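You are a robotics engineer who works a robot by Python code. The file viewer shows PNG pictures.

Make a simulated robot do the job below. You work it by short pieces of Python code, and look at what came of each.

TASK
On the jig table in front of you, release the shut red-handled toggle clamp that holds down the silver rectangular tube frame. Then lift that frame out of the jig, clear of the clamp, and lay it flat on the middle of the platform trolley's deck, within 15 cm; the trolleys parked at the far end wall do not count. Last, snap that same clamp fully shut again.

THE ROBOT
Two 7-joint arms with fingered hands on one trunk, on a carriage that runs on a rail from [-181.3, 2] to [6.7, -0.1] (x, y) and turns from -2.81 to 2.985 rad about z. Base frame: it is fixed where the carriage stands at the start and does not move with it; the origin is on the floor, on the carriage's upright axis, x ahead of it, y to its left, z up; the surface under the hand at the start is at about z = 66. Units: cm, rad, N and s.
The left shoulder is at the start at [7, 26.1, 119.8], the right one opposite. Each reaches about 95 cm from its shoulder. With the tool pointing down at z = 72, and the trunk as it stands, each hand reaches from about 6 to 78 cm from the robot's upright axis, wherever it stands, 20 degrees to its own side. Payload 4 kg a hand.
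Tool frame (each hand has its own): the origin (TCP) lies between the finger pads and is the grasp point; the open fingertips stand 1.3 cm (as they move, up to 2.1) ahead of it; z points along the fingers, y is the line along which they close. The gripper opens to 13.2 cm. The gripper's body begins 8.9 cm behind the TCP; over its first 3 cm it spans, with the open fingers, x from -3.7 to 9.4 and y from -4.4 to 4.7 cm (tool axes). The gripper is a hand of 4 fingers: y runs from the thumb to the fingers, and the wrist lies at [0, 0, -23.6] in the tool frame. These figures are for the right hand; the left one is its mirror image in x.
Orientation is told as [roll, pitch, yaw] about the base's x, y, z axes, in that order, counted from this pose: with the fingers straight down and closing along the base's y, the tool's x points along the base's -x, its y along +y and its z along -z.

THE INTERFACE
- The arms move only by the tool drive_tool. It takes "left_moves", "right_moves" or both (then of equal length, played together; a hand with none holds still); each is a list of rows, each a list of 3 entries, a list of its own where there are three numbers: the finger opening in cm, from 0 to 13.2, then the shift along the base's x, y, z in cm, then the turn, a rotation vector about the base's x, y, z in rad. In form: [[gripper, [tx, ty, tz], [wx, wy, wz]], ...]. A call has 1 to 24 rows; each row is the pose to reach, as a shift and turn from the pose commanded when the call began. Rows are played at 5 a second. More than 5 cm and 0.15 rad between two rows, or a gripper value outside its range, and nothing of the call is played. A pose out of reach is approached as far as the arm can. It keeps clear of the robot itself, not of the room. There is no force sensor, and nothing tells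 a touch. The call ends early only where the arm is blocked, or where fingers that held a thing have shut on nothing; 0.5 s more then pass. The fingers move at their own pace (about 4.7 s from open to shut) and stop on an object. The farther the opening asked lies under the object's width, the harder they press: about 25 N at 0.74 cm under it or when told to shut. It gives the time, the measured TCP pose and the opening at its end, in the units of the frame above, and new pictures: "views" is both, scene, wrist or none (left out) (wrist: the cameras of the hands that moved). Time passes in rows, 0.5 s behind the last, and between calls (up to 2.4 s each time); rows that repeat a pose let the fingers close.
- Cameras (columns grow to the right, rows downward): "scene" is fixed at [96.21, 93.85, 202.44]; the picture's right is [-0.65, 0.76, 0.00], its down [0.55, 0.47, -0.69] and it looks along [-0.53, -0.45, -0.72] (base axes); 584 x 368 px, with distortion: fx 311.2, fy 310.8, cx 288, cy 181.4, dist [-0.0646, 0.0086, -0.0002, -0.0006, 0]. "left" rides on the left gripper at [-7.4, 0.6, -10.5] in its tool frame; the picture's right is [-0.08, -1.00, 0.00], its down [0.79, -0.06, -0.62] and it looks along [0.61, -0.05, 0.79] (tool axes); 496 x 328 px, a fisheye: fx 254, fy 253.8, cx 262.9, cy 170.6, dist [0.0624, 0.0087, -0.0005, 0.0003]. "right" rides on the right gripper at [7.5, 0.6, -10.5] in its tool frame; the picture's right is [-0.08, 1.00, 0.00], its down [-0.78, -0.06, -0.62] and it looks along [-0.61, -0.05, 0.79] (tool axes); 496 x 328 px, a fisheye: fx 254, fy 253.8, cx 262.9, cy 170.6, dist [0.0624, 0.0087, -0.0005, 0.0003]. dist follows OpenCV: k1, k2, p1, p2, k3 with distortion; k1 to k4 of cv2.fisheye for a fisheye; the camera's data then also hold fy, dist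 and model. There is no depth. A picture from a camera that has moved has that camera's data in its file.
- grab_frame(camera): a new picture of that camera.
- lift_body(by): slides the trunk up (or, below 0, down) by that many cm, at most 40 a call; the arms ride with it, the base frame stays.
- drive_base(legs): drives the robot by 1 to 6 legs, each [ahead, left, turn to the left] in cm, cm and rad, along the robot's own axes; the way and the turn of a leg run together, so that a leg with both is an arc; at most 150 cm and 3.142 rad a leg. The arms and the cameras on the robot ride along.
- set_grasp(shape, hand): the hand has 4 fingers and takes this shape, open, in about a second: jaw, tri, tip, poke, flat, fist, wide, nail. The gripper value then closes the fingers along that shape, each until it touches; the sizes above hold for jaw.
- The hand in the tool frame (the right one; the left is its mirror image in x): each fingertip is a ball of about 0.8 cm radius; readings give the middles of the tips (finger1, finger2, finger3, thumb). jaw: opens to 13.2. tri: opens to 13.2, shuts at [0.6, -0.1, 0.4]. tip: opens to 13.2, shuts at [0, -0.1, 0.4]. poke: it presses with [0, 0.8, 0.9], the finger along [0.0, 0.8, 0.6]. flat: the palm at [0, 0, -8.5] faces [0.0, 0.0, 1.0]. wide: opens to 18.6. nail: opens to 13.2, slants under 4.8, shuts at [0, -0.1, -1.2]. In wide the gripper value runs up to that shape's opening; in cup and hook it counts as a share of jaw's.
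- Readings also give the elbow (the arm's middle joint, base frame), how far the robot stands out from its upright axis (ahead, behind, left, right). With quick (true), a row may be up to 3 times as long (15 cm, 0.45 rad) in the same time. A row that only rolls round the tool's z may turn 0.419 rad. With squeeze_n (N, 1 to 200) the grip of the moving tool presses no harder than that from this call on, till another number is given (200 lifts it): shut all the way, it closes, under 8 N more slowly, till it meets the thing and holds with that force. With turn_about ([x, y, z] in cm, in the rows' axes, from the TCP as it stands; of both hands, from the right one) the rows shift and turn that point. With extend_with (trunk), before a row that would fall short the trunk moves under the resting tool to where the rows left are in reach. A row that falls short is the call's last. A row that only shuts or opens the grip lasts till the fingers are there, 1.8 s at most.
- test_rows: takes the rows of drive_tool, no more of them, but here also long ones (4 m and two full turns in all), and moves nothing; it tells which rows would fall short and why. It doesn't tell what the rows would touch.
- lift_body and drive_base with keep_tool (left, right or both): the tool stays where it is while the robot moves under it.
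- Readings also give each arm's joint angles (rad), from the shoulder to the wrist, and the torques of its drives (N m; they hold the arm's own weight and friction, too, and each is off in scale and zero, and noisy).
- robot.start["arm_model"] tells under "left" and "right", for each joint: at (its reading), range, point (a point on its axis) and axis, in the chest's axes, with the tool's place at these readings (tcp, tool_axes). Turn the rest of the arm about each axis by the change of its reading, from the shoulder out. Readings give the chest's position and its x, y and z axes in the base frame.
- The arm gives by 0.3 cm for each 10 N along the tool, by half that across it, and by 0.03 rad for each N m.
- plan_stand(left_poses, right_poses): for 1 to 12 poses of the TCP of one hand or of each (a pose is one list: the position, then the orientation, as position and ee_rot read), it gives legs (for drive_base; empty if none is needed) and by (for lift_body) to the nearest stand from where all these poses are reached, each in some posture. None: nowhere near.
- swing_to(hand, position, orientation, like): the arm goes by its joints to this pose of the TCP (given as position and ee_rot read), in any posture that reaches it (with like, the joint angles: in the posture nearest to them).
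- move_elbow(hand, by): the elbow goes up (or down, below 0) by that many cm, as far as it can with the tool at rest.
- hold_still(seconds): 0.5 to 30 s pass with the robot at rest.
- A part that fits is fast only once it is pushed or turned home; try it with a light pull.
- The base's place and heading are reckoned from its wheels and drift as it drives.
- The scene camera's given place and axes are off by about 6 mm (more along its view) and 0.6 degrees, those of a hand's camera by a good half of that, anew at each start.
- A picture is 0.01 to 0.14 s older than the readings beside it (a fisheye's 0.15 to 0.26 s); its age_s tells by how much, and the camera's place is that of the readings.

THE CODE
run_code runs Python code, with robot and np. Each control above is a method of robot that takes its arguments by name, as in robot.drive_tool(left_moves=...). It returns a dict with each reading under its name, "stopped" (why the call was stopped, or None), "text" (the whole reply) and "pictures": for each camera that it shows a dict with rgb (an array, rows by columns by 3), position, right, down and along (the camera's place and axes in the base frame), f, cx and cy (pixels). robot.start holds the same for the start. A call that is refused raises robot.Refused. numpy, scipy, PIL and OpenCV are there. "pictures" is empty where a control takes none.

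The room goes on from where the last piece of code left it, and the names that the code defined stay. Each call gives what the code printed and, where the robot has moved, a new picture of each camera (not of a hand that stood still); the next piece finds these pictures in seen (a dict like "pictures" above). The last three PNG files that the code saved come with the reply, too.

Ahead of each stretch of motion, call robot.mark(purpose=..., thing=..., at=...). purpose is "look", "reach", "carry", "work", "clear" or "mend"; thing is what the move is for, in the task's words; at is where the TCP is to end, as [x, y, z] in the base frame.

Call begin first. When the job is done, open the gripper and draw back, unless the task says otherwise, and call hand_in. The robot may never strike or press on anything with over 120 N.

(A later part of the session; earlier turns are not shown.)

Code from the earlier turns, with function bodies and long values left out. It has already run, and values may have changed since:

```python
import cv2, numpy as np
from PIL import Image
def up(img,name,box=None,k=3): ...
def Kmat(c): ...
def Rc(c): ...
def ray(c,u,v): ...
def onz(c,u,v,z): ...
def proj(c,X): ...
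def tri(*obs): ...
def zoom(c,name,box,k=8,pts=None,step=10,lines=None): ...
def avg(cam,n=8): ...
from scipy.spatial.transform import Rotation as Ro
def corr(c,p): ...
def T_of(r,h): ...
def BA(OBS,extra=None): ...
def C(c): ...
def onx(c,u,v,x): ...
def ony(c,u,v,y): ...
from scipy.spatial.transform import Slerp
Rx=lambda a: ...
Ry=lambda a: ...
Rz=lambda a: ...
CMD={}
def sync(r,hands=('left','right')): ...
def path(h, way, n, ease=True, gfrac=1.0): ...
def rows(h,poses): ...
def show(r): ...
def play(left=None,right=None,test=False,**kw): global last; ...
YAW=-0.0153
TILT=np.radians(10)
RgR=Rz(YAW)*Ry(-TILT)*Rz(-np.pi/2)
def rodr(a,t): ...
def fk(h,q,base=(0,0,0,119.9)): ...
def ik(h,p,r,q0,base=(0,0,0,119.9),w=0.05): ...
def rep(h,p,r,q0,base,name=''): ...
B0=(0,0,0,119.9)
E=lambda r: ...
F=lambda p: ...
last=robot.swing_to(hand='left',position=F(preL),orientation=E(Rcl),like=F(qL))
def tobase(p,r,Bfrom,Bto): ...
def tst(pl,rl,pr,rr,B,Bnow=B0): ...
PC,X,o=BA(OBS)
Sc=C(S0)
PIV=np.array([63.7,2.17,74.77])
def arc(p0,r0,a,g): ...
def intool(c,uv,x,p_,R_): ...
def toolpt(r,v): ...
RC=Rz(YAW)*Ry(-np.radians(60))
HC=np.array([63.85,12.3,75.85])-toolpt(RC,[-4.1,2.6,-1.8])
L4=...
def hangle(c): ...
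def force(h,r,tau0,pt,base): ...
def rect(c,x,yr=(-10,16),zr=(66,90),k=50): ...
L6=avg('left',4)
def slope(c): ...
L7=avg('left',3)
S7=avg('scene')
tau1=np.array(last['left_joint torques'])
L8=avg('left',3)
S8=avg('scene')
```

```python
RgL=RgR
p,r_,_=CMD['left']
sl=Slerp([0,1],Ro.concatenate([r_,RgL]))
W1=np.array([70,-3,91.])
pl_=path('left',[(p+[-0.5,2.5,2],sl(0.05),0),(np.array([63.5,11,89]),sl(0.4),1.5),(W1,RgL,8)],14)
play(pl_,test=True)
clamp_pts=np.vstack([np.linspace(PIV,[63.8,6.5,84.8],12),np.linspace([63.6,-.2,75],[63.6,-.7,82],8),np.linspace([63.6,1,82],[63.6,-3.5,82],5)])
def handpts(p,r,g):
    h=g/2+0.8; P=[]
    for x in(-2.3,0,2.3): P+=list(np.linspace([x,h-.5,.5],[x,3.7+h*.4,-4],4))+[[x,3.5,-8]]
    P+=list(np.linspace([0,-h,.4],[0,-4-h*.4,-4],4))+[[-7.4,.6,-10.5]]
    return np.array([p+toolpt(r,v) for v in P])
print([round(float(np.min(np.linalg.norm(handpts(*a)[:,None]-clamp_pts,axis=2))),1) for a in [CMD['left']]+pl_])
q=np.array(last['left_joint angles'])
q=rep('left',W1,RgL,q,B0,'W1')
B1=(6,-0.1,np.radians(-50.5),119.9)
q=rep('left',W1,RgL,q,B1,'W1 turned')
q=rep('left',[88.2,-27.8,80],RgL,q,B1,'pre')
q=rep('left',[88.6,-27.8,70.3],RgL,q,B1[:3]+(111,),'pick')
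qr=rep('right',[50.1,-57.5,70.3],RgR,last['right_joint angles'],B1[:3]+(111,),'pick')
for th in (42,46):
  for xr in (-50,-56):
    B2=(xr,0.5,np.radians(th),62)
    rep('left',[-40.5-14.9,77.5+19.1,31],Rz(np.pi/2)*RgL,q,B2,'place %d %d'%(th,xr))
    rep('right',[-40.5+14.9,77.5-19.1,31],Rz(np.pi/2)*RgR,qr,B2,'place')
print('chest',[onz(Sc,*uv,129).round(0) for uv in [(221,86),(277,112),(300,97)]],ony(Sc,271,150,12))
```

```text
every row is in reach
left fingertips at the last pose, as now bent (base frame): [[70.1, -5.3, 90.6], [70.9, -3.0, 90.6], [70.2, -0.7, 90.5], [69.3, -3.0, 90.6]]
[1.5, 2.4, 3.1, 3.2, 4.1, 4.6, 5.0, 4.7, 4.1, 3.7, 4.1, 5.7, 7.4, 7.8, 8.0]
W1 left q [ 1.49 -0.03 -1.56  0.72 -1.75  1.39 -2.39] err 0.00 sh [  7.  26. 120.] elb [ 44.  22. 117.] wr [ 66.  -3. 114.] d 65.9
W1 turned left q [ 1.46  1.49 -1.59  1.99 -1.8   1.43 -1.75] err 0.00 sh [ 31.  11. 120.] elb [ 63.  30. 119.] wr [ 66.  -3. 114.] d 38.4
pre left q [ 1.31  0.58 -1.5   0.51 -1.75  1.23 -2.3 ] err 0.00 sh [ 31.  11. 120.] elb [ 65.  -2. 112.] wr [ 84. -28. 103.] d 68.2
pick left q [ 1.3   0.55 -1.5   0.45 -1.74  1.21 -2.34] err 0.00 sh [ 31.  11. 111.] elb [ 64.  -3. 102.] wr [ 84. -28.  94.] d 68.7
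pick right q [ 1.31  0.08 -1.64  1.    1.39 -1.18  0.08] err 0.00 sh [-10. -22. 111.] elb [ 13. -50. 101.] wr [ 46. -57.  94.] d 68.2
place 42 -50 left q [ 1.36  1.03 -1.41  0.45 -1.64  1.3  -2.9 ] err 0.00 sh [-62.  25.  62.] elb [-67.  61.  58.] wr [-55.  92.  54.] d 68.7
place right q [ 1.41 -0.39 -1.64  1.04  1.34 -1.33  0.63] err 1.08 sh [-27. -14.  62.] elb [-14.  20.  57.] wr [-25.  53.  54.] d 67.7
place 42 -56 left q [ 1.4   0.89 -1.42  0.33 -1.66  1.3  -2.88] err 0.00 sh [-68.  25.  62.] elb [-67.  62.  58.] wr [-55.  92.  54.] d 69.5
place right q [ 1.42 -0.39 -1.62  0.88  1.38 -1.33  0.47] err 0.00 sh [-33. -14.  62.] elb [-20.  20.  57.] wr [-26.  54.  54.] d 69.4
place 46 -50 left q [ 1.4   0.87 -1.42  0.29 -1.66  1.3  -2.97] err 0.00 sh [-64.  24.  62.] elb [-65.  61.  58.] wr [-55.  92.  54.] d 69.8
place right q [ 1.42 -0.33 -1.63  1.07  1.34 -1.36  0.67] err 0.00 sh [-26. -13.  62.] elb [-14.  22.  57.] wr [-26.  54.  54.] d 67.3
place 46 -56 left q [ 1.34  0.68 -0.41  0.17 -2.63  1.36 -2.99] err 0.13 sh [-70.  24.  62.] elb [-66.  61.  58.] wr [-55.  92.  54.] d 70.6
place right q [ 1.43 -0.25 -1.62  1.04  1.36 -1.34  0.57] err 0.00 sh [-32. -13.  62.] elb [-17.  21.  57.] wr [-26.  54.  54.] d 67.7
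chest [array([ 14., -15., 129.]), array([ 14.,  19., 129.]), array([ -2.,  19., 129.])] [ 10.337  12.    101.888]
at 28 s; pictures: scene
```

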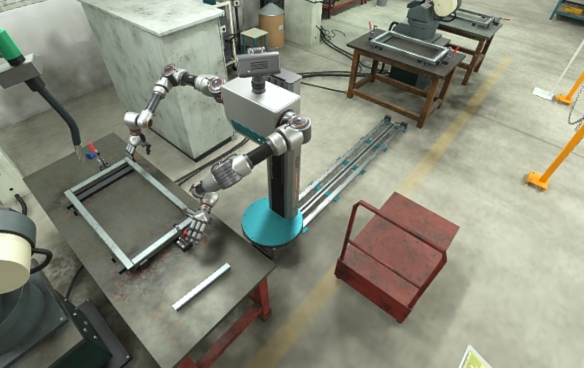

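```python
RgL=Rz(YAW)*Ry(-TILT)*Rz(np.pi/2)
p,r_,_=CMD['left']
sl=Slerp([0,1],Ro.concatenate([r_,RgL]))
W1=np.array([70,-3,92.])
pl_=path('left',[(p+[-0.5,3,2.5],sl(0.02),0),(np.array([63.5,12,90]),sl(0.3),1.0),(W1,RgL,8)],22)
r=play(pl_,test=True)
cl=[round(float(np.min(np.linalg.norm(handpts(*a)[:,None]-clamp_pts,axis=2))),1) for a in pl_];print(cl)
q=np.array(last['left_joint angles'])
for i,a in enumerate(pl_):
    q,_=ik('left',a[0],a[1],q)
    if i%3==0: rep('left',a[0],a[1],q,B0)
if 'short' not in r['text'] and min(cl[2:])>2.8 and abs(q[6])<1.5:
    robot.mark(purpose='clear',thing='red-handled toggle clamp',at=F(W1))
    play(pl_)
```

```text
every row is in reach
left fingertips at the last pose, as now bent (base frame): [[69.8, -0.7, 91.5], [69.1, -3.0, 91.3], [69.7, -5.3, 91.5], [70.5, -3.0, 91.8]]
[2.4, 3.8, 4.0, 3.1, 3.1, 3.8, 4.6, 5.1, 5.6, 6.0, 6.3, 6.5, 6.1, 5.7, 5.4, 5.6, 6.3, 6.9, 7.3, 8.1, 9.0, 9.1]
 left q [ 1.48 -0.16 -2.41  1.41 -2.58  1.71 -0.22] err 0.00 sh [  7.  26. 120.] elb [ 43.  18. 114.] wr [43. -0. 86.] d 55.6
 left q [ 1.59 -0.05 -2.25  1.5  -2.44  1.76 -0.12] err 0.00 sh [  7.  26. 120.] elb [ 44.  22. 119.] wr [45. -1. 94.] d 53.2
 left q [ 1.62  0.03 -2.06  1.44 -2.3   1.78 -0.  ] err 0.00 sh [  7.  26. 120.] elb [ 44.  24. 120.] wr [ 49.  -3. 101.] d 54.0
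 left q [ 1.59  0.08 -1.9   1.32 -2.19  1.77  0.13] err 0.00 sh [  7.  26. 120.] elb [ 44.  26. 120.] wr [ 53.  -3. 106.] d 56.3
 left q [ 1.56  0.09 -1.74  1.17 -2.09  1.73  0.28] err 0.00 sh [  7.  26. 120.] elb [ 44.  26. 119.] wr [ 57.  -3. 110.] d 59.1
 left q [ 1.51  0.06 -1.6   1.   -2.01  1.67  0.43] err 0.00 sh [  7.  26. 120.] elb [ 44.  25. 118.] wr [ 61.  -3. 113.] d 62.0
 left q [ 1.47  0.01 -1.47  0.84 -1.94  1.57  0.61] err 0.00 sh [  7.  26. 120.] elb [ 44.  24. 117.] wr [ 64.  -3. 115.] d 64.5
 left q [ 1.44 -0.03 -1.39  0.73 -1.91  1.47  0.74] err 0.00 sh [  7.  26. 120.] elb [ 44.  22. 116.] wr [ 66.  -3. 115.] d 65.8
stopped: None t 32.4
left [70.03, -3.0, 91.9] [-0.178, -0.004, 1.556] w 7.89 elbow [44.05, 22.08, 115.7] 
   q [1.447, -0.026, -1.395, 0.738, -1.909, 1.47, 0.74] 
   tau [22.51, 0.07, 4.82, 1.32, 1.01, -0.16, 0.01] 
   tips [[-2.26, 4.68, 0.64], [0.04, 4.69, 0.54], [2.28, 4.7, 0.63], [-0.01, -4.89, 0.41]]
right [47.78, -58.54, 83.63] [0.173, 0.002, -1.588] w 7.9 elbow [11.28, -63.09, 118.18] 
   q [1.213, 1.525, -1.597, 1.939, 1.325, -1.068, 0.497] 
   tau [15.01, 5.28, 6.12, 0.42, -0.96, 0.53, -0.04] 
   tips [[2.3, 4.77, 0.55], [0.03, 4.84, 0.45], [-2.31, 4.71, 0.49], [0.04, -4.93, 0.4]]
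base [-0.05, -0.24, -0.002] chest [0.06, -0.09, 119.87] [-67.6, 26.4]
at 32 s; pictures: scene, left
```

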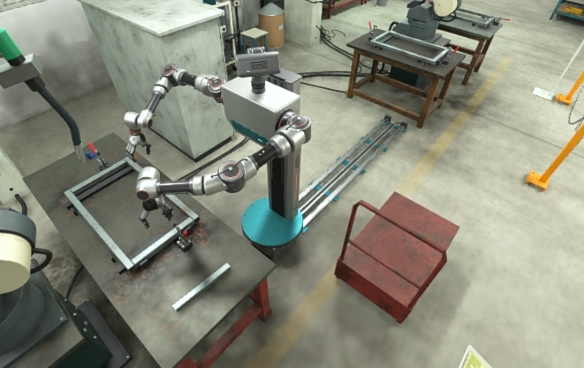

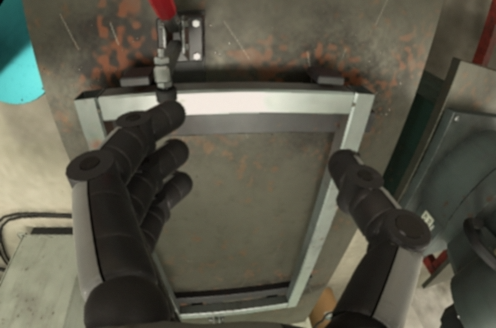

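```python
L9=avg('left');L9['k']='left'
zoom(C(L9),'a.png',(60,0,400,160),k=4,step=20,pts=[X[n] for n in ['f_nl','f_fl','i_nl','i_fl','bolt3','bolt4']])
robot.mark(purpose='reach',thing='silver rectangular tube frame',at=[88.6,-26.8,69.8])
last=robot.drive_base(legs=[[6,0,-0.875]],keep_tool='both'); show(last); print(last['text'][-600:])
```

```text
stopped: None t 40.0
left [69.73, -3.1, 92.06] [-0.175, 0.001, 1.553] w 7.91 elbow [62.1, 29.94, 118.49] 
   q [1.222, 1.478, -1.3, 1.965, -1.799, 1.473, 1.36] 
   tau [8.59, 5.67, 6.38, 0.08, 1.08, -0.01, -0.02] 
   tips [[-2.26, 4.68, 0.64], [0.04, 4.69, 0.54], [2.28, 4.7, 0.63], [-0.01, -4.89, 0.41]]
right [47.51, -58.53, 83.54] [0.172, 0.0, -1.591] w 7.91 elbow [9.82, -52.35, 111.53] 
   q [1.349, 0.183, -1.581, 1.148, 1.372, -1.265, 0.127] 
   tau [36.5, -0.93, 5.24, 1.46, -1.08, 0.62, 0.04] 
   tips [[2.3, 4.77, 0.55], [0.03, 4.84, 0.45], [-2.31, 4.71, 0.49], [0.04, -4.93, 0.4]]
base [5.24, -0.18, -0.877] chest [5.18, 0.08, 119.91] [-67.6, 26.4]
3.54]
right_ee_rot: [0.172, 0.0, -1.591]
right_width: 7.91
right_shape: jaw
right_fingertips: [[2.3, 4.77, 0.55], [0.03, 4.84, 0.45], [-2.31, 4.71, 0.49], [0.04, -4.93, 0.4]]
right_joint angles: [1.349, 0.183, -1.581, 1.148, 1.372, -1.265, 0.127]
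right_joint torques: [36.5, -0.93, 5.24, 1.46, -1.08, 0.62, 0.04]
right_elbow: [9.82, -52.35, 111.53]
trunk travel left (down, up): [-67.6, 26.4]
robot x, y, heading: [5.24, -0.18, -0.877]
stands out: [78.7, 143.7, 69.8, 166.0]
chest position: [5.18, 0.08, 119.91]
chest axes: [[0.6393, -0.769, 0.0005], [0.769, 0.6393, -0.0001], [-0.0002, 0.0005, 1.0]]
at 40 s; pictures: scene, a.png
```

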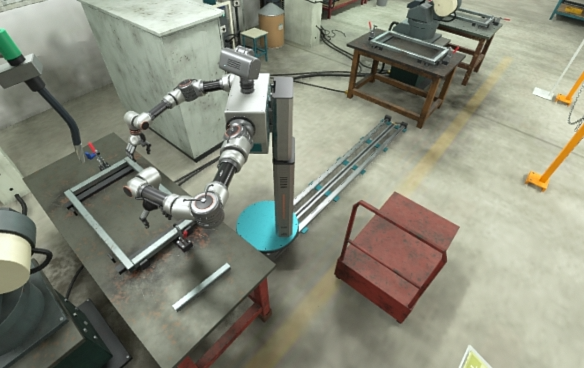

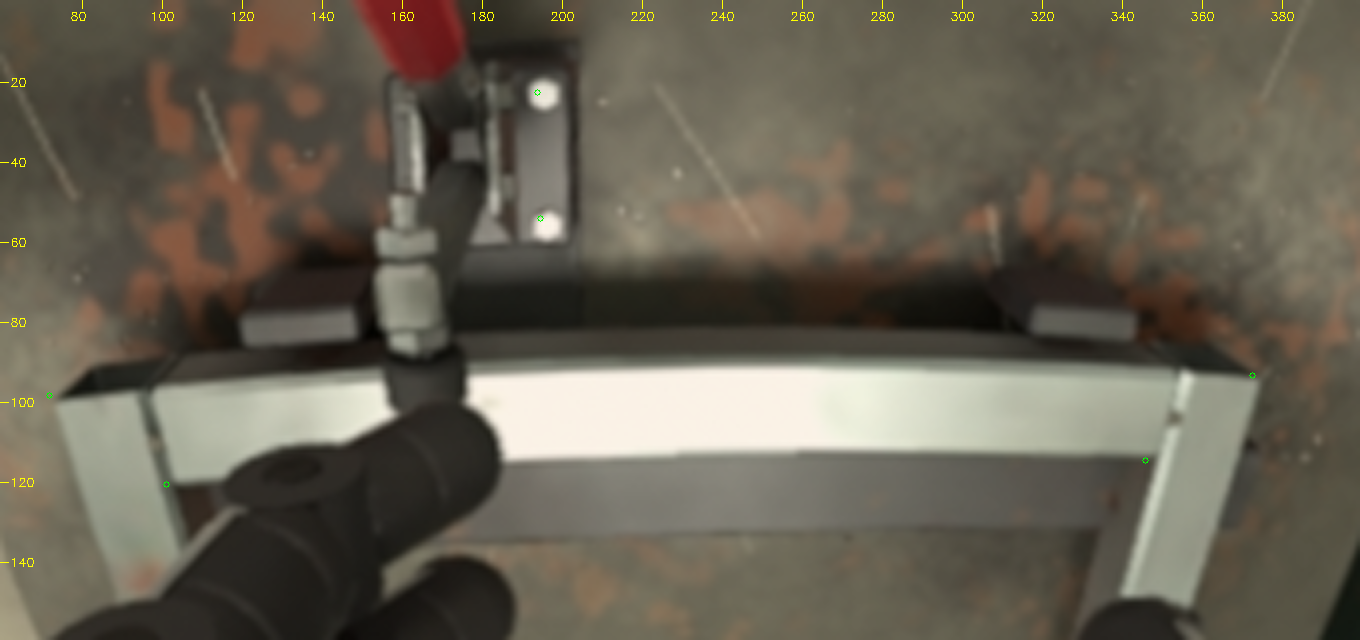

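```python
sync(last)
def snap(cam,n=4):
    c=avg(cam,n);c['k']=cam;return C(c)
FC=np.array([69.45,-42.6,71.93]);FY=YAW
def frame_lines(fc,yaw):
    R=Rz(yaw)
    return [[fc+R.apply([a*hx,b*hy,0]) for a,b in[(-1,-1),(1,-1),(1,1),(-1,1),(-1,-1)]] for hx,hy in[(20.75,36.45),(17.35,33.05)]]
def top(c,z,xr,yr,k=14,lines=None):
    xs=np.arange(xr[1],xr[0],-1/k); ys=np.arange(yr[1],yr[0],-1/k)
    Y,Xx=np.meshgrid(ys,xs); P=np.c_[Xx.ravel(),Y.ravel(),np.full(Y.size,z)]; uv=proj(c,P).astype(np.float32)
    im=cv2.remap(c['rgb'],uv[:,0].reshape(Y.shape),uv[:,1].reshape(Y.shape),cv2.INTER_CUBIC)
    T=lambda x,y:(int(round((yr[1]-y)*k)),int(round((xr[1]-x)*k)))
    for x in range(int(np.ceil(xr[0]/5))*5,int(xr[1]),5):
        cv2.putText(im,str(x),(0,T(x,0)[1]+4),0,0.4,(255,255,0),1)
        for y in range(int(np.ceil(yr[0]/5))*5,int(yr[1]),5):
            cv2.circle(im,T(x,y),1,(255,255,0),-1); cv2.putText(im,str(y),(T(0,y)[0]-10,12),0,0.4,(255,255,0),1)
    for L in lines or []:
        for a,b in zip(L[:-1],L[1:]): cv2.line(im,T(a[0],a[1]),T(b[0],b[1]),(0,255,0),1)
    return im
def sv(im,n): Image.fromarray(im).save(n)
l,rr=snap('left'),snap('right')
sv(top(l,71.93,(40,100),(-90,5),lines=frame_lines(FC,FY)),'a.png');sv(top(rr,71.93,(40,100),(-90,5),lines=frame_lines(FC,FY)),'b.png')
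```

```text
at 40 s; pictures: a.png, b.png
```

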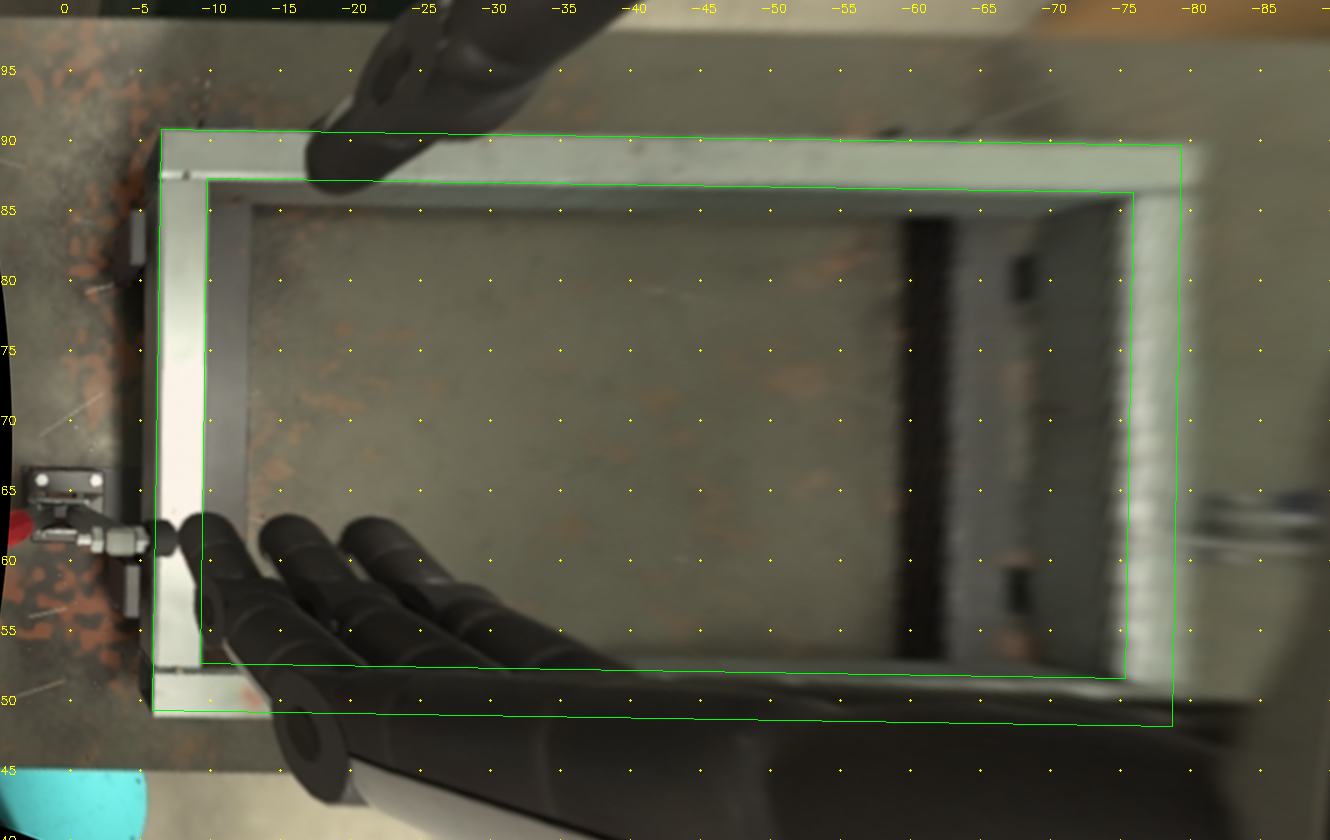

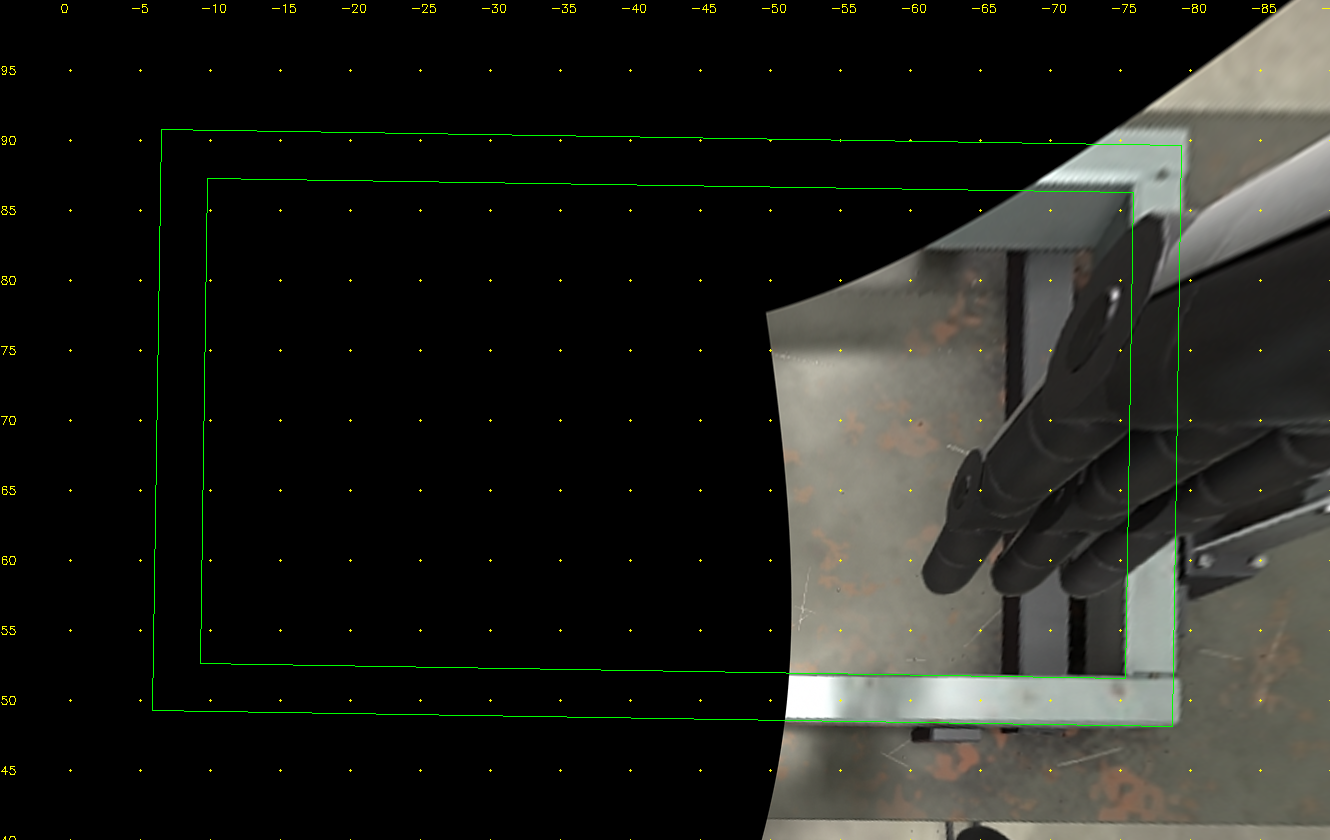

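```python
GL=np.array([88.65,-26.8,70.4]);GR=np.array([50.1,-58.6,70.4])
pl_=path('left',[(GL+[0,0,9.8],RgL,7.5)],11); pr_=path('right',[(GR+[0,0,9.8],RgR,7.5)],11)
r=play(pl_,pr_,test=True)
if 'short' not in r['text']:
    r=play(pl_,pr_)
    l,rr=snap('left'),snap('right')
    sv(np.hstack([top(l,71.93,(78,100),(-45,-15),k=20,lines=frame_lines(FC,FY)),top(rr,71.93,(40,62),(-82,-50),k=20,lines=frame_lines(FC,FY))]),'a.png')
```

```text
every row is in reach
left fingertips at the last pose, as now bent (base frame): [[84.3, -24.5, 78.7], [84.3, -26.8, 78.7], [84.3, -29.1, 78.7], [93.7, -26.9, 80.6]]
right fingertips at the last pose, as now bent (base frame): [[55.0, -56.5, 80.6], [55.0, -58.8, 80.6], [54.9, -61.1, 80.6], [45.3, -58.6, 79.0]]
stopped: None t 42.7
left [88.77, -26.8, 80.12] [-0.173, 0.0, 1.553] w 7.62 elbow [63.74, -2.04, 110.76] 
   q [1.269, 0.56, -1.299, 0.447, -1.899, 1.26, 0.761] 
   tau [22.53, 3.28, 3.76, 1.27, 1.1, -0.13, -0.02] 
   tips [[-2.26, 4.56, 0.54], [0.08, 4.63, 0.51], [2.34, 4.57, 0.53], [0.02, -4.68, 0.3]]
right [50.27, -58.61, 80.33] [0.172, 0.0, -1.591] w 7.72 elbow [13.5, -48.85, 110.14] 
   q [1.307, 0.049, -1.585, 0.904, 1.375, -1.216, 0.019] 
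   tau [37.67, -0.98, 4.18, 1.44, -1.06, 0.54, 0.03] 
   tips [[2.25, 4.44, 0.66], [0.04, 4.52, 0.62], [-2.33, 4.42, 0.53], [0.02, -4.76, 0.39]]
base [5.24, -0.18, -0.877] chest [5.16, -0.07, 119.86] [-67.6, 26.4]
at 43 s; pictures: scene, right, left, a.png
```

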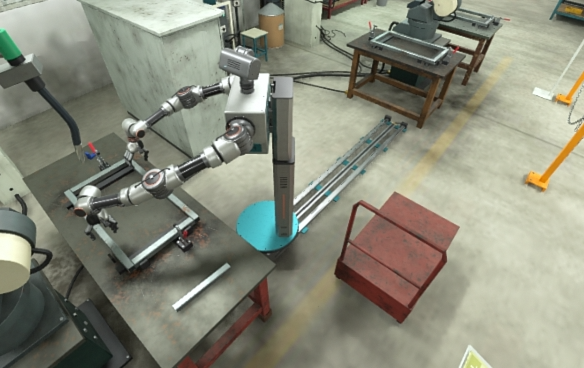

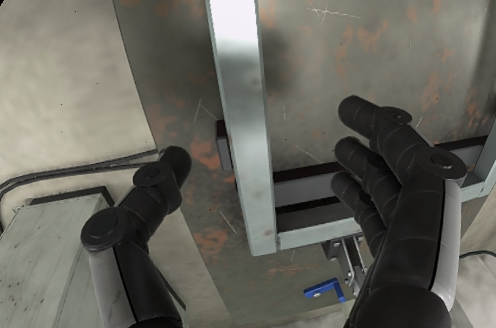

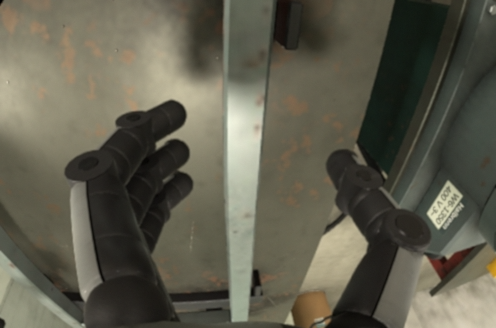

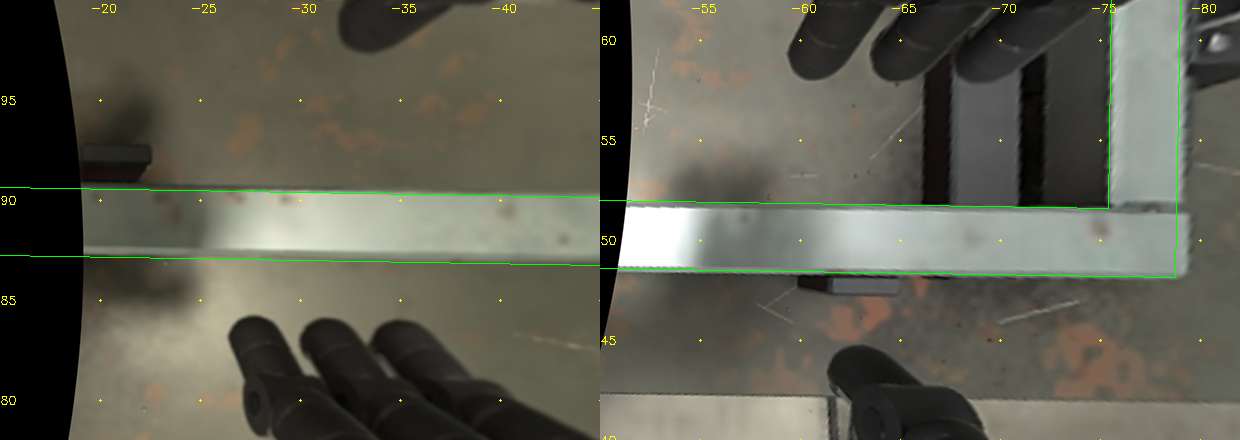

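```python
last=robot.lift_body(by=-9.8); show(last)
for h in CMD: CMD[h][0]=CMD[h][0]+[0,0,-9.8]
tL0=np.array(last['left_joint torques']);tR0=np.array(last['right_joint torques'])
if not last['stopped'] and abs(last['left_position'][2]-70.4)<0.5 and abs(last['right_position'][2]-70.4)<0.5:
    r=play([(GL,RgL,0)],[(GR,RgR,0)])
    la,ra=snap('left'),snap('right')
    sv(np.hstack([cv2.resize(la['rgb'],None,fx=2,fy=2),cv2.resize(ra['rgb'],None,fx=2,fy=2)]),'a.png')
    if min(r['left_width'],r['right_width'])>2.8 and max(r['left_width'],r['right_width'])<3.9:
        robot.mark(purpose='carry',thing='silver rectangular tube frame',at=[-56,96.5,34.5])
        play([(GL+[0,0,z],RgL,0) for z in(.2,.7,1.4,2)],[(GR+[0,0,z],RgR,0) for z in(.2,.7,1.4,2)])
        Bn=tuple(last['robot x, y, heading'])+(last['chest position'][2],)
        print(force('left',last,tL0,GL,Bn),force('right',last,tR0,GR,Bn))
        lb,rb=snap('left'),snap('right')
        sv(np.hstack([cv2.resize(lb['rgb'],None,fx=2,fy=2),cv2.resize(rb['rgb'],None,fx=2,fy=2)]),'b.png')
```

```text
stopped: None t 44.4
left [88.8, -26.82, 70.41] [-0.175, 0.0, 1.553] w 7.62 elbow [63.54, -2.38, 101.17] 
   q [1.271, 0.565, -1.304, 0.459, -1.895, 1.26, 0.768] 
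   tau [21.55, 2.76, 3.83, 0.96, 1.17, -0.17, -0.07] 
   tips [[-2.26, 4.56, 0.54], [0.08, 4.63, 0.51], [2.34, 4.57, 0.53], [0.02, -4.68, 0.3]]
right [50.08, -58.76, 70.61] [0.172, 0.0, -1.591] w 7.72 elbow [13.86, -48.94, 100.33] 
   q [1.311, 0.051, -1.592, 0.909, 1.381, -1.213, 0.023] 
   tau [36.79, -2.09, 4.23, 0.86, -0.96, 0.64, -0.05] 
   tips [[2.25, 4.44, 0.66], [0.04, 4.52, 0.62], [-2.33, 4.42, 0.53], [0.02, -4.76, 0.39]]
base [5.24, -0.18, -0.877] chest [5.29, -0.08, 110.0] [-57.8, 36.2]
stopped: None t 47.1
left [88.77, -26.86, 70.31] [-0.169, 0.002, 1.554] w 3.14 elbow [63.57, -2.38, 101.16] 
   q [1.271, 0.56, -1.3, 0.445, -1.894, 1.262, 0.757] 
   tau [22.82, 3.56, 3.72, 0.62, 0.84, -0.2, -0.02] 
   tips [[-2.34, 2.32, 0.48], [0.03, 2.37, 0.45], [2.29, 2.18, 0.5], [-0.01, -2.53, 0.29]]
right [50.28, -58.7, 70.54] [0.17, 0.0, -1.591] w 3.1 elbow [13.66, -49.06, 100.18] 
   q [1.311, 0.047, -1.592, 0.904, 1.382, -1.213, 0.021] 
   tau [36.99, -1.35, 3.86, 0.54, -0.93, -0.15, 0.01] 
   tips [[2.3, 2.15, 0.48], [-0.04, 2.22, 0.5], [-2.3, 2.19, 0.53], [0.02, -2.57, 0.29]]
base [5.24, -0.18, -0.877] chest [5.33, 0.06, 110.09] [-57.8, 36.2]
stopped: None t 48.4
left [89.02, -26.8, 71.87] [-0.167, 0.001, 1.555] w 3.05 elbow [64.21, -1.09, 101.92] 
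   q [1.295, 0.595, -1.309, 0.515, -1.895, 1.3, 0.791] 
   tau [29.47, 5.13, 5.6, 1.24, 0.9, -0.43, -0.03] 
   tips [[-2.34, 2.32, 0.48], [0.03, 2.37, 0.45], [2.35, 2.36, 0.61], [-0.05, -2.36, 0.24]]
right [50.33, -58.7, 71.97] [0.171, 0.001, -1.589] w 3.03 elbow [13.14, -49.58, 101.45] 
   q [1.333, 0.072, -1.576, 0.96, 1.379, -1.244, 0.047] 
   tau [50.65, -0.66, 7.09, 1.24, -1.98, 0.46, 0.07] 
   tips [[2.25, 2.03, 0.56], [-0.04, 2.22, 0.5], [-2.3, 2.19, 0.53], [0.03, -2.59, 0.27]]
base [5.24, -0.18, -0.877] chest [5.64, -0.37, 109.96] [-57.8, 36.2]
(array([ 1.5,  1.8, 11.8]), array([ 0.2, -0.1, -0.2,  0.3, -0.1,  0. ,  0. ])) (array([-4.6, -0.5, 19.7]), array([ 1.8,  0.2, -1.4,  0.2,  0.3,  0.2,  0.1]))
at 48 s; pictures: scene, right, left, a.png, b.png
```

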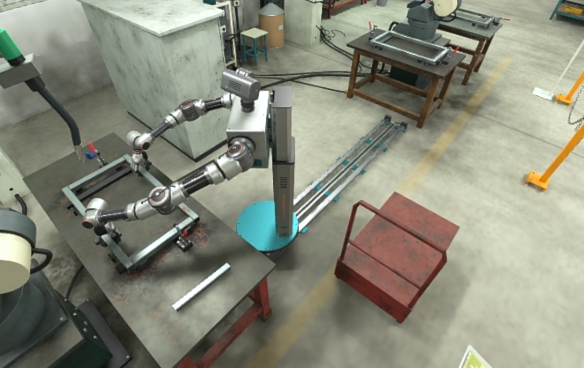

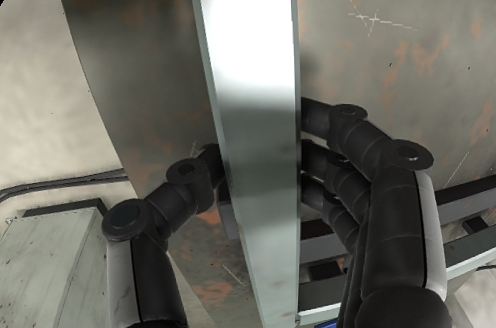

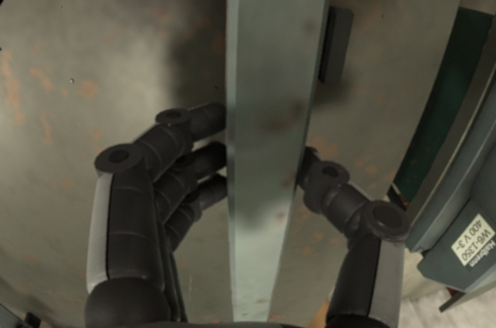

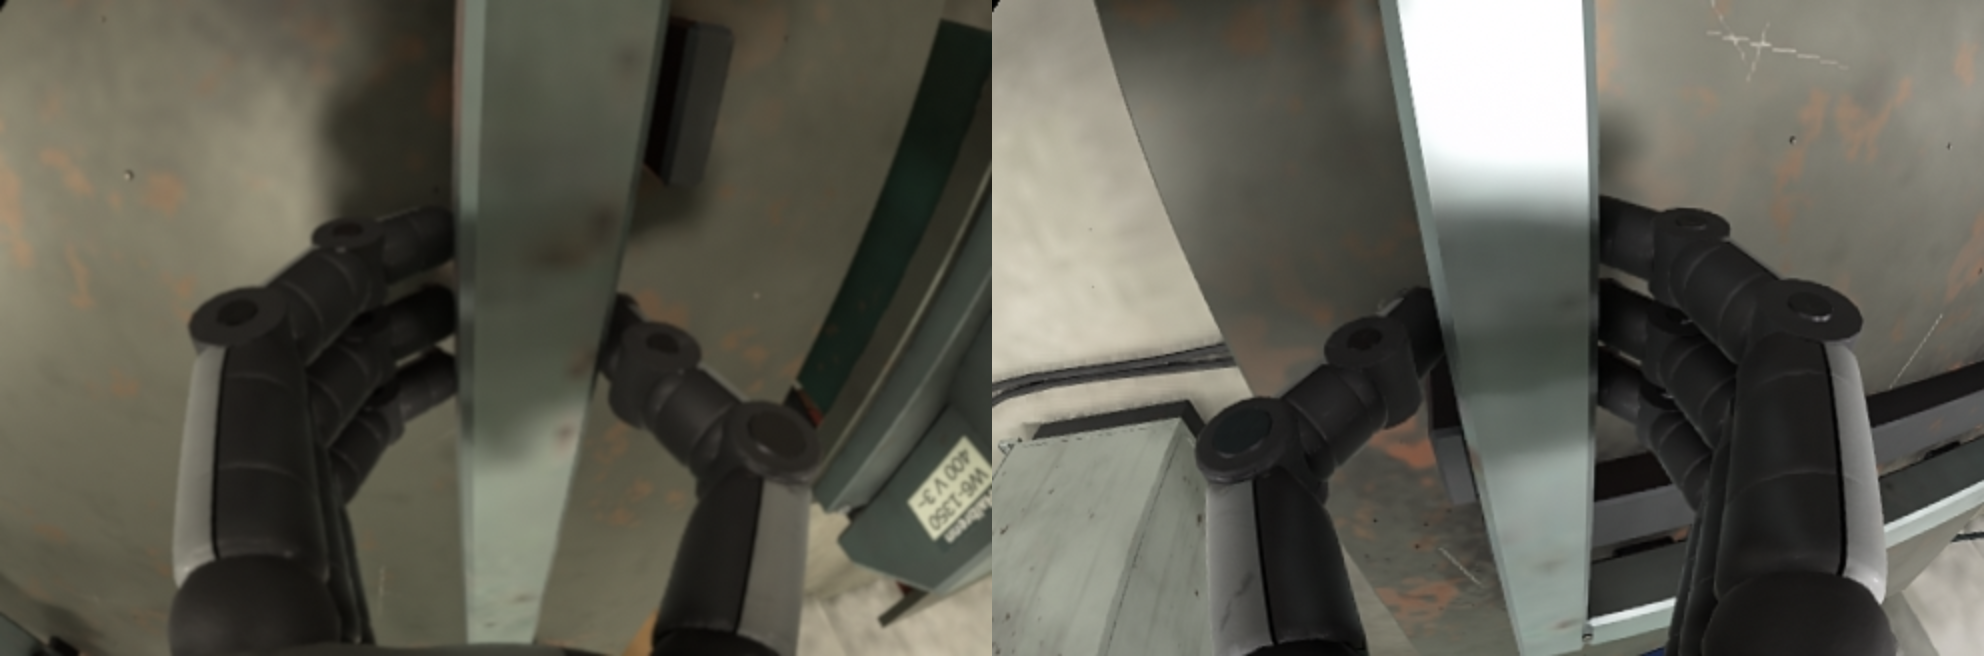

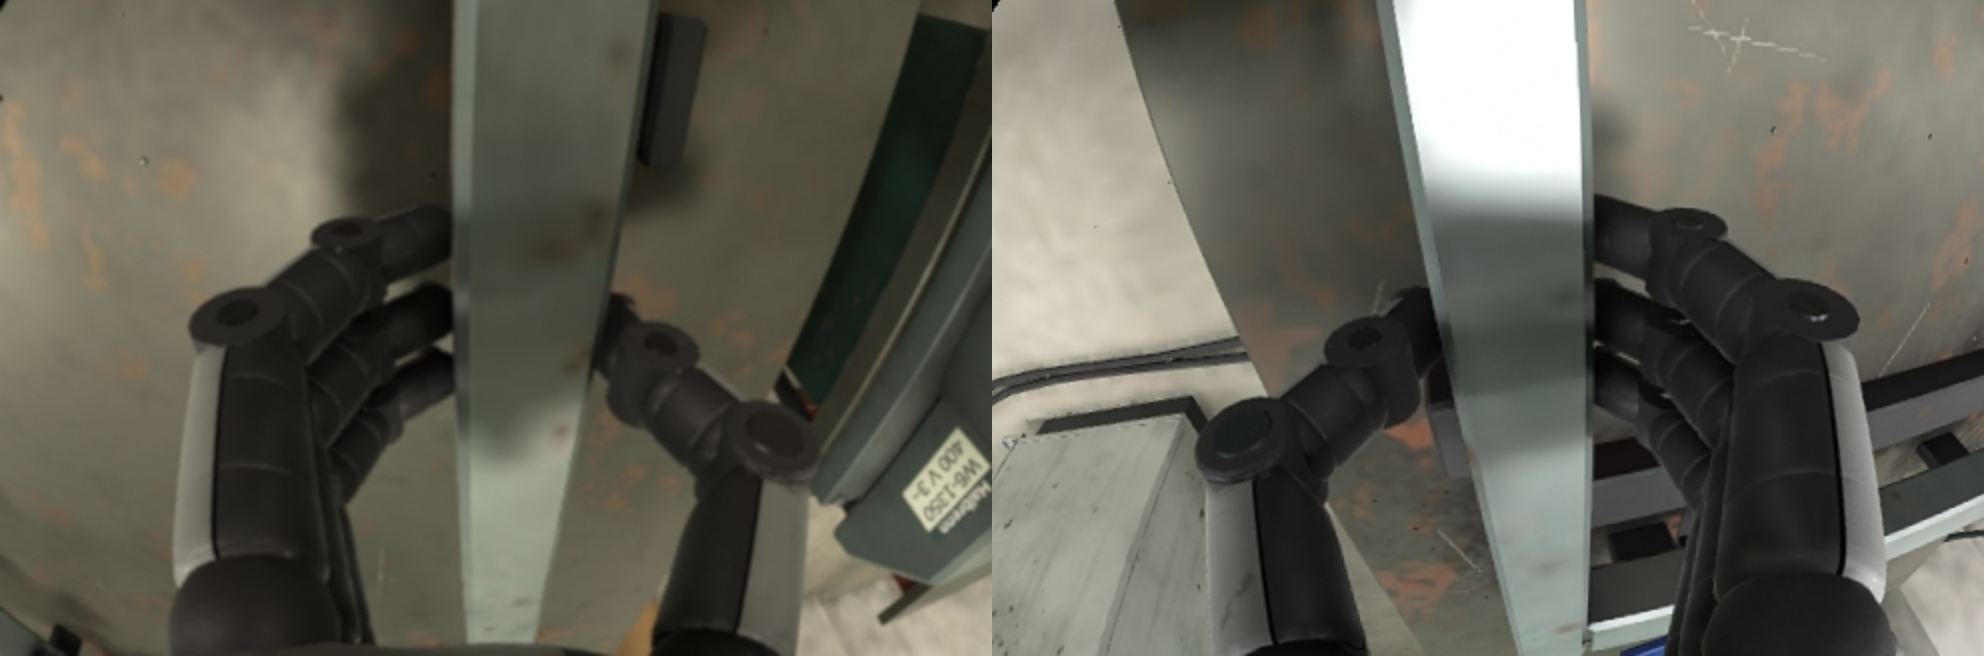

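```python
sc=snap('scene',8)
zoom(sc,'a.png',(50,140,215,285),k=7,lines=frame_lines(FC+[0,0,1.5],FY)[:1])
sv(top(rb,73.4,(40,100),(-90,-50),k=16,lines=frame_lines(FC,FY)),'b.png')
ql=np.array(last['left_joint angles']);qr=np.array(last['right_joint angles'])
for d in ([0,0,8],[-10,0,15],[-20,0,19],[-22,10,19],[-22,20,19]):
    ql=rep('left',GL+d,RgL,ql,Bn,str(d)); qr=rep('right',GR+d,RgR,qr,Bn)
```

```text
[0, 0, 8] left q [ 1.38  0.65 -1.32  0.63 -1.9   1.41  0.84] err 0.00 sh [ 30.  11. 110.] elb [ 65.   0. 105.] wr [ 85. -27. 102.] d 67.1
 right q [ 1.41  0.11 -1.54  1.06  1.41 -1.33  0.09] err 0.00 sh [-10. -22. 110.] elb [ 12. -51. 104.] wr [ 46. -59. 102.] d 67.5
[-10, 0, 15] left q [ 1.43  0.8  -1.32  1.18 -1.88  1.61  1.2 ] err 0.00 sh [ 30.  11. 110.] elb [ 67.   5. 107.] wr [ 75. -27. 109.] d 58.7
 right q [ 1.49  0.45 -1.5   1.59  1.45 -1.44  0.27] err 0.00 sh [-10. -22. 110.] elb [  2. -58. 107.] wr [ 36. -59. 109.] d 58.9
[-20, 0, 19] left q [ 1.47  0.82 -1.31  1.5  -1.83  1.74  1.49] err 0.00 sh [ 30.  11. 110.] elb [ 67.   6. 108.] wr [ 65. -27. 113.] d 51.5
 right q [ 1.53  0.72 -1.46  1.91  1.52 -1.5   0.33] err 0.00 sh [-10. -22. 110.] elb [ -8. -60. 109.] wr [ 26. -59. 113.] d 51.4
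[-22, 10, 19] left q [ 1.44  1.08 -1.29  1.82 -1.77  1.74  1.56] err 0.00 sh [ 30.  11. 110.] elb [ 67.  16. 108.] wr [ 63. -17. 113.] d 43.1
 right q [ 1.53  0.72 -1.46  2.21  1.5  -1.52  0.63] err 0.00 sh [-10. -22. 110.] elb [ -8. -60. 109.] wr [ 24. -49. 113.] d 43.3
[-22, 20, 19] left q [ 1.42  1.38 -1.29  2.02 -1.71  1.69  1.48] err 0.00 sh [ 30.  11. 110.] elb [ 64.  26. 109.] wr [ 63.  -7. 113.] d 37.4
 right q [ 1.54  0.59 -1.47  2.39  1.47 -1.54  0.94] err 0.00 sh [-10. -22. 110.] elb [ -3. -59. 109.] wr [ 24. -39. 113.] d 38.1
at 48 s; pictures: a.png, b.png
```

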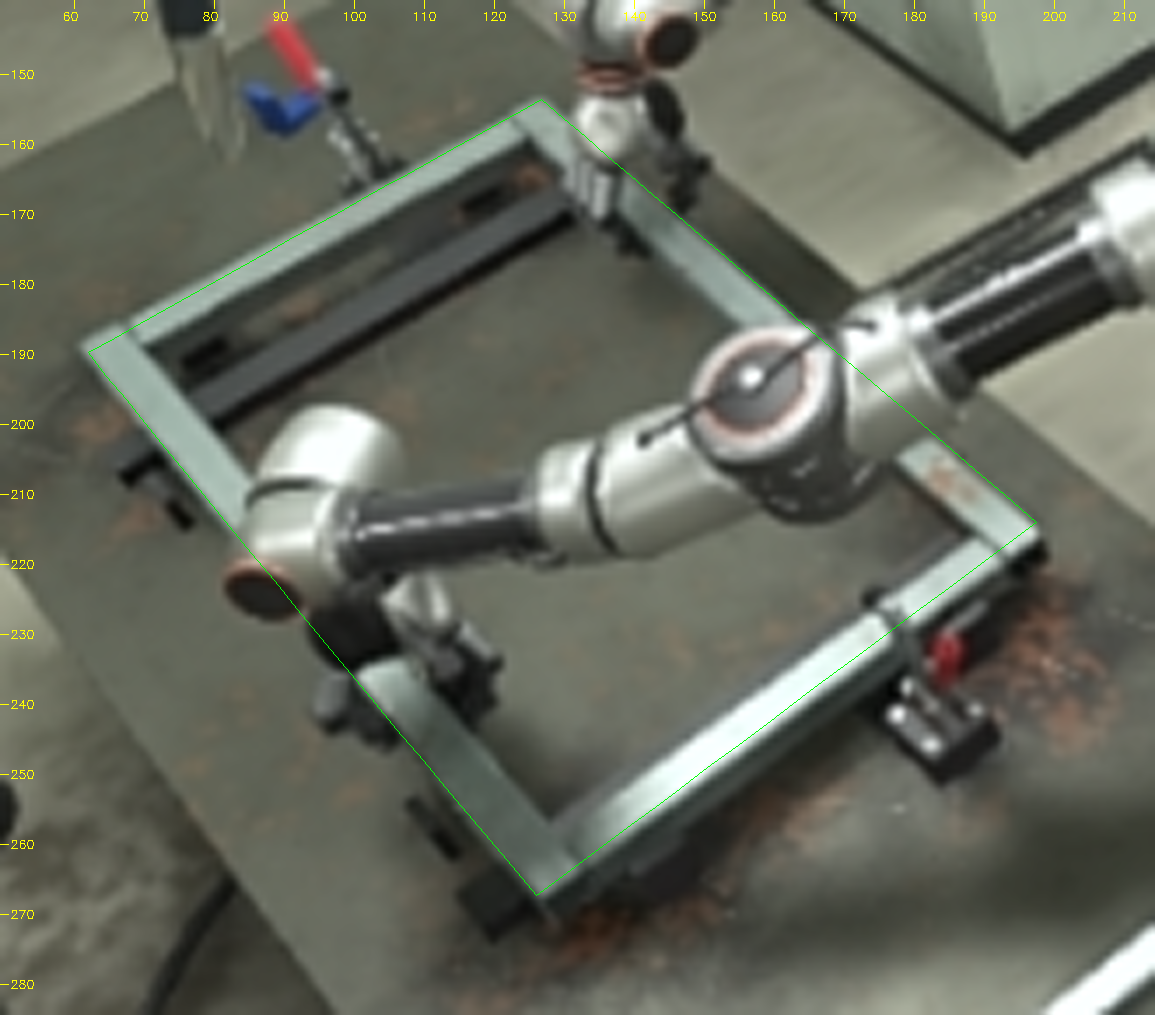

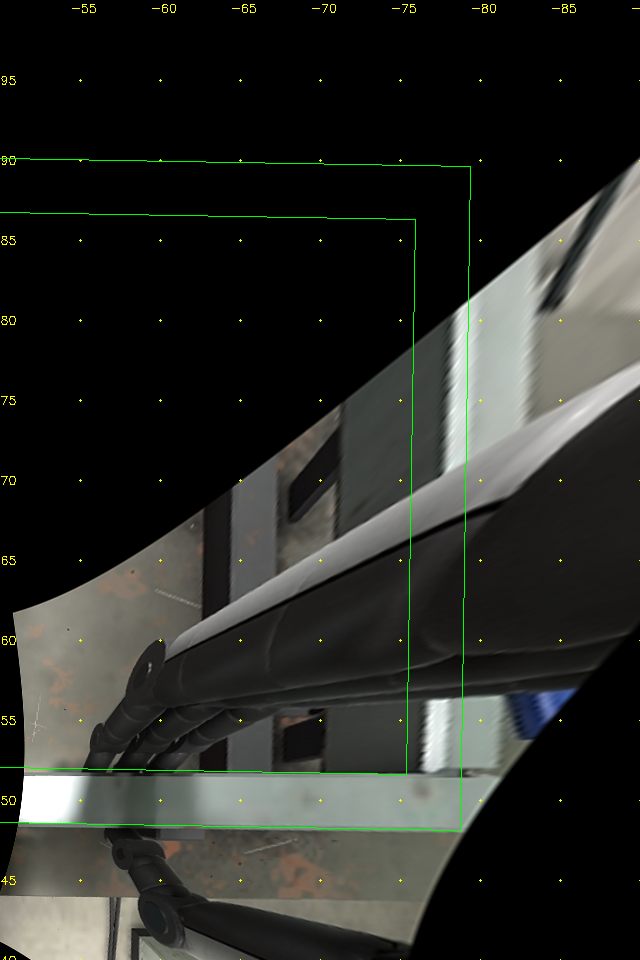

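```python
def both(ds,g=0,**kw):
    return play([(GL+d,RgL,g) for d in np.array(ds,float)],[(GR+d,RgR,g) for d in np.array(ds,float)],**kw)
both([[0,0,z] for z in (2.5,3.5,4.8,6.0,6.8,7)])
sc=snap('scene',8)
zoom(sc,'a.png',(40,130,215,285),k=7,lines=frame_lines(FC+[0,0,6.5],FY)[:1])
lb,rb=snap('left'),snap('right')
sv(np.hstack([cv2.resize(lb['rgb'],None,fx=2,fy=2),cv2.resize(rb['rgb'],None,fx=2,fy=2)]),'b.png')
```

```text
stopped: None t 50.8
left [88.78, -26.81, 77.52] [-0.169, 0.001, 1.553] w 3.07 elbow [65.23, 0.6, 104.47] 
   q [1.365, 0.648, -1.316, 0.625, -1.895, 1.395, 0.838] 
   tau [31.52, 3.74, 7.21, 1.9, 1.79, -0.55, -0.05] 
   tips [[-2.34, 2.32, 0.48], [0.03, 2.37, 0.45], [2.35, 2.36, 0.61], [-0.05, -2.36, 0.24]]
right [50.13, -58.68, 77.46] [0.171, 0.001, -1.589] w 3.01 elbow [12.48, -50.89, 103.78] 
   q [1.396, 0.113, -1.532, 1.058, 1.395, -1.328, 0.089] 
   tau [52.65, -1.38, 8.52, 2.3, -1.82, 1.44, 0.02] 
   tips [[2.25, 2.03, 0.56], [0.07, 2.07, 0.48], [-2.32, 2.16, 0.51], [0.03, -2.59, 0.27]]
base [5.24, -0.18, -0.877] chest [5.59, -0.32, 109.96] [-57.8, 36.2]
at 51 s; pictures: scene, right, left, a.png, b.png
```

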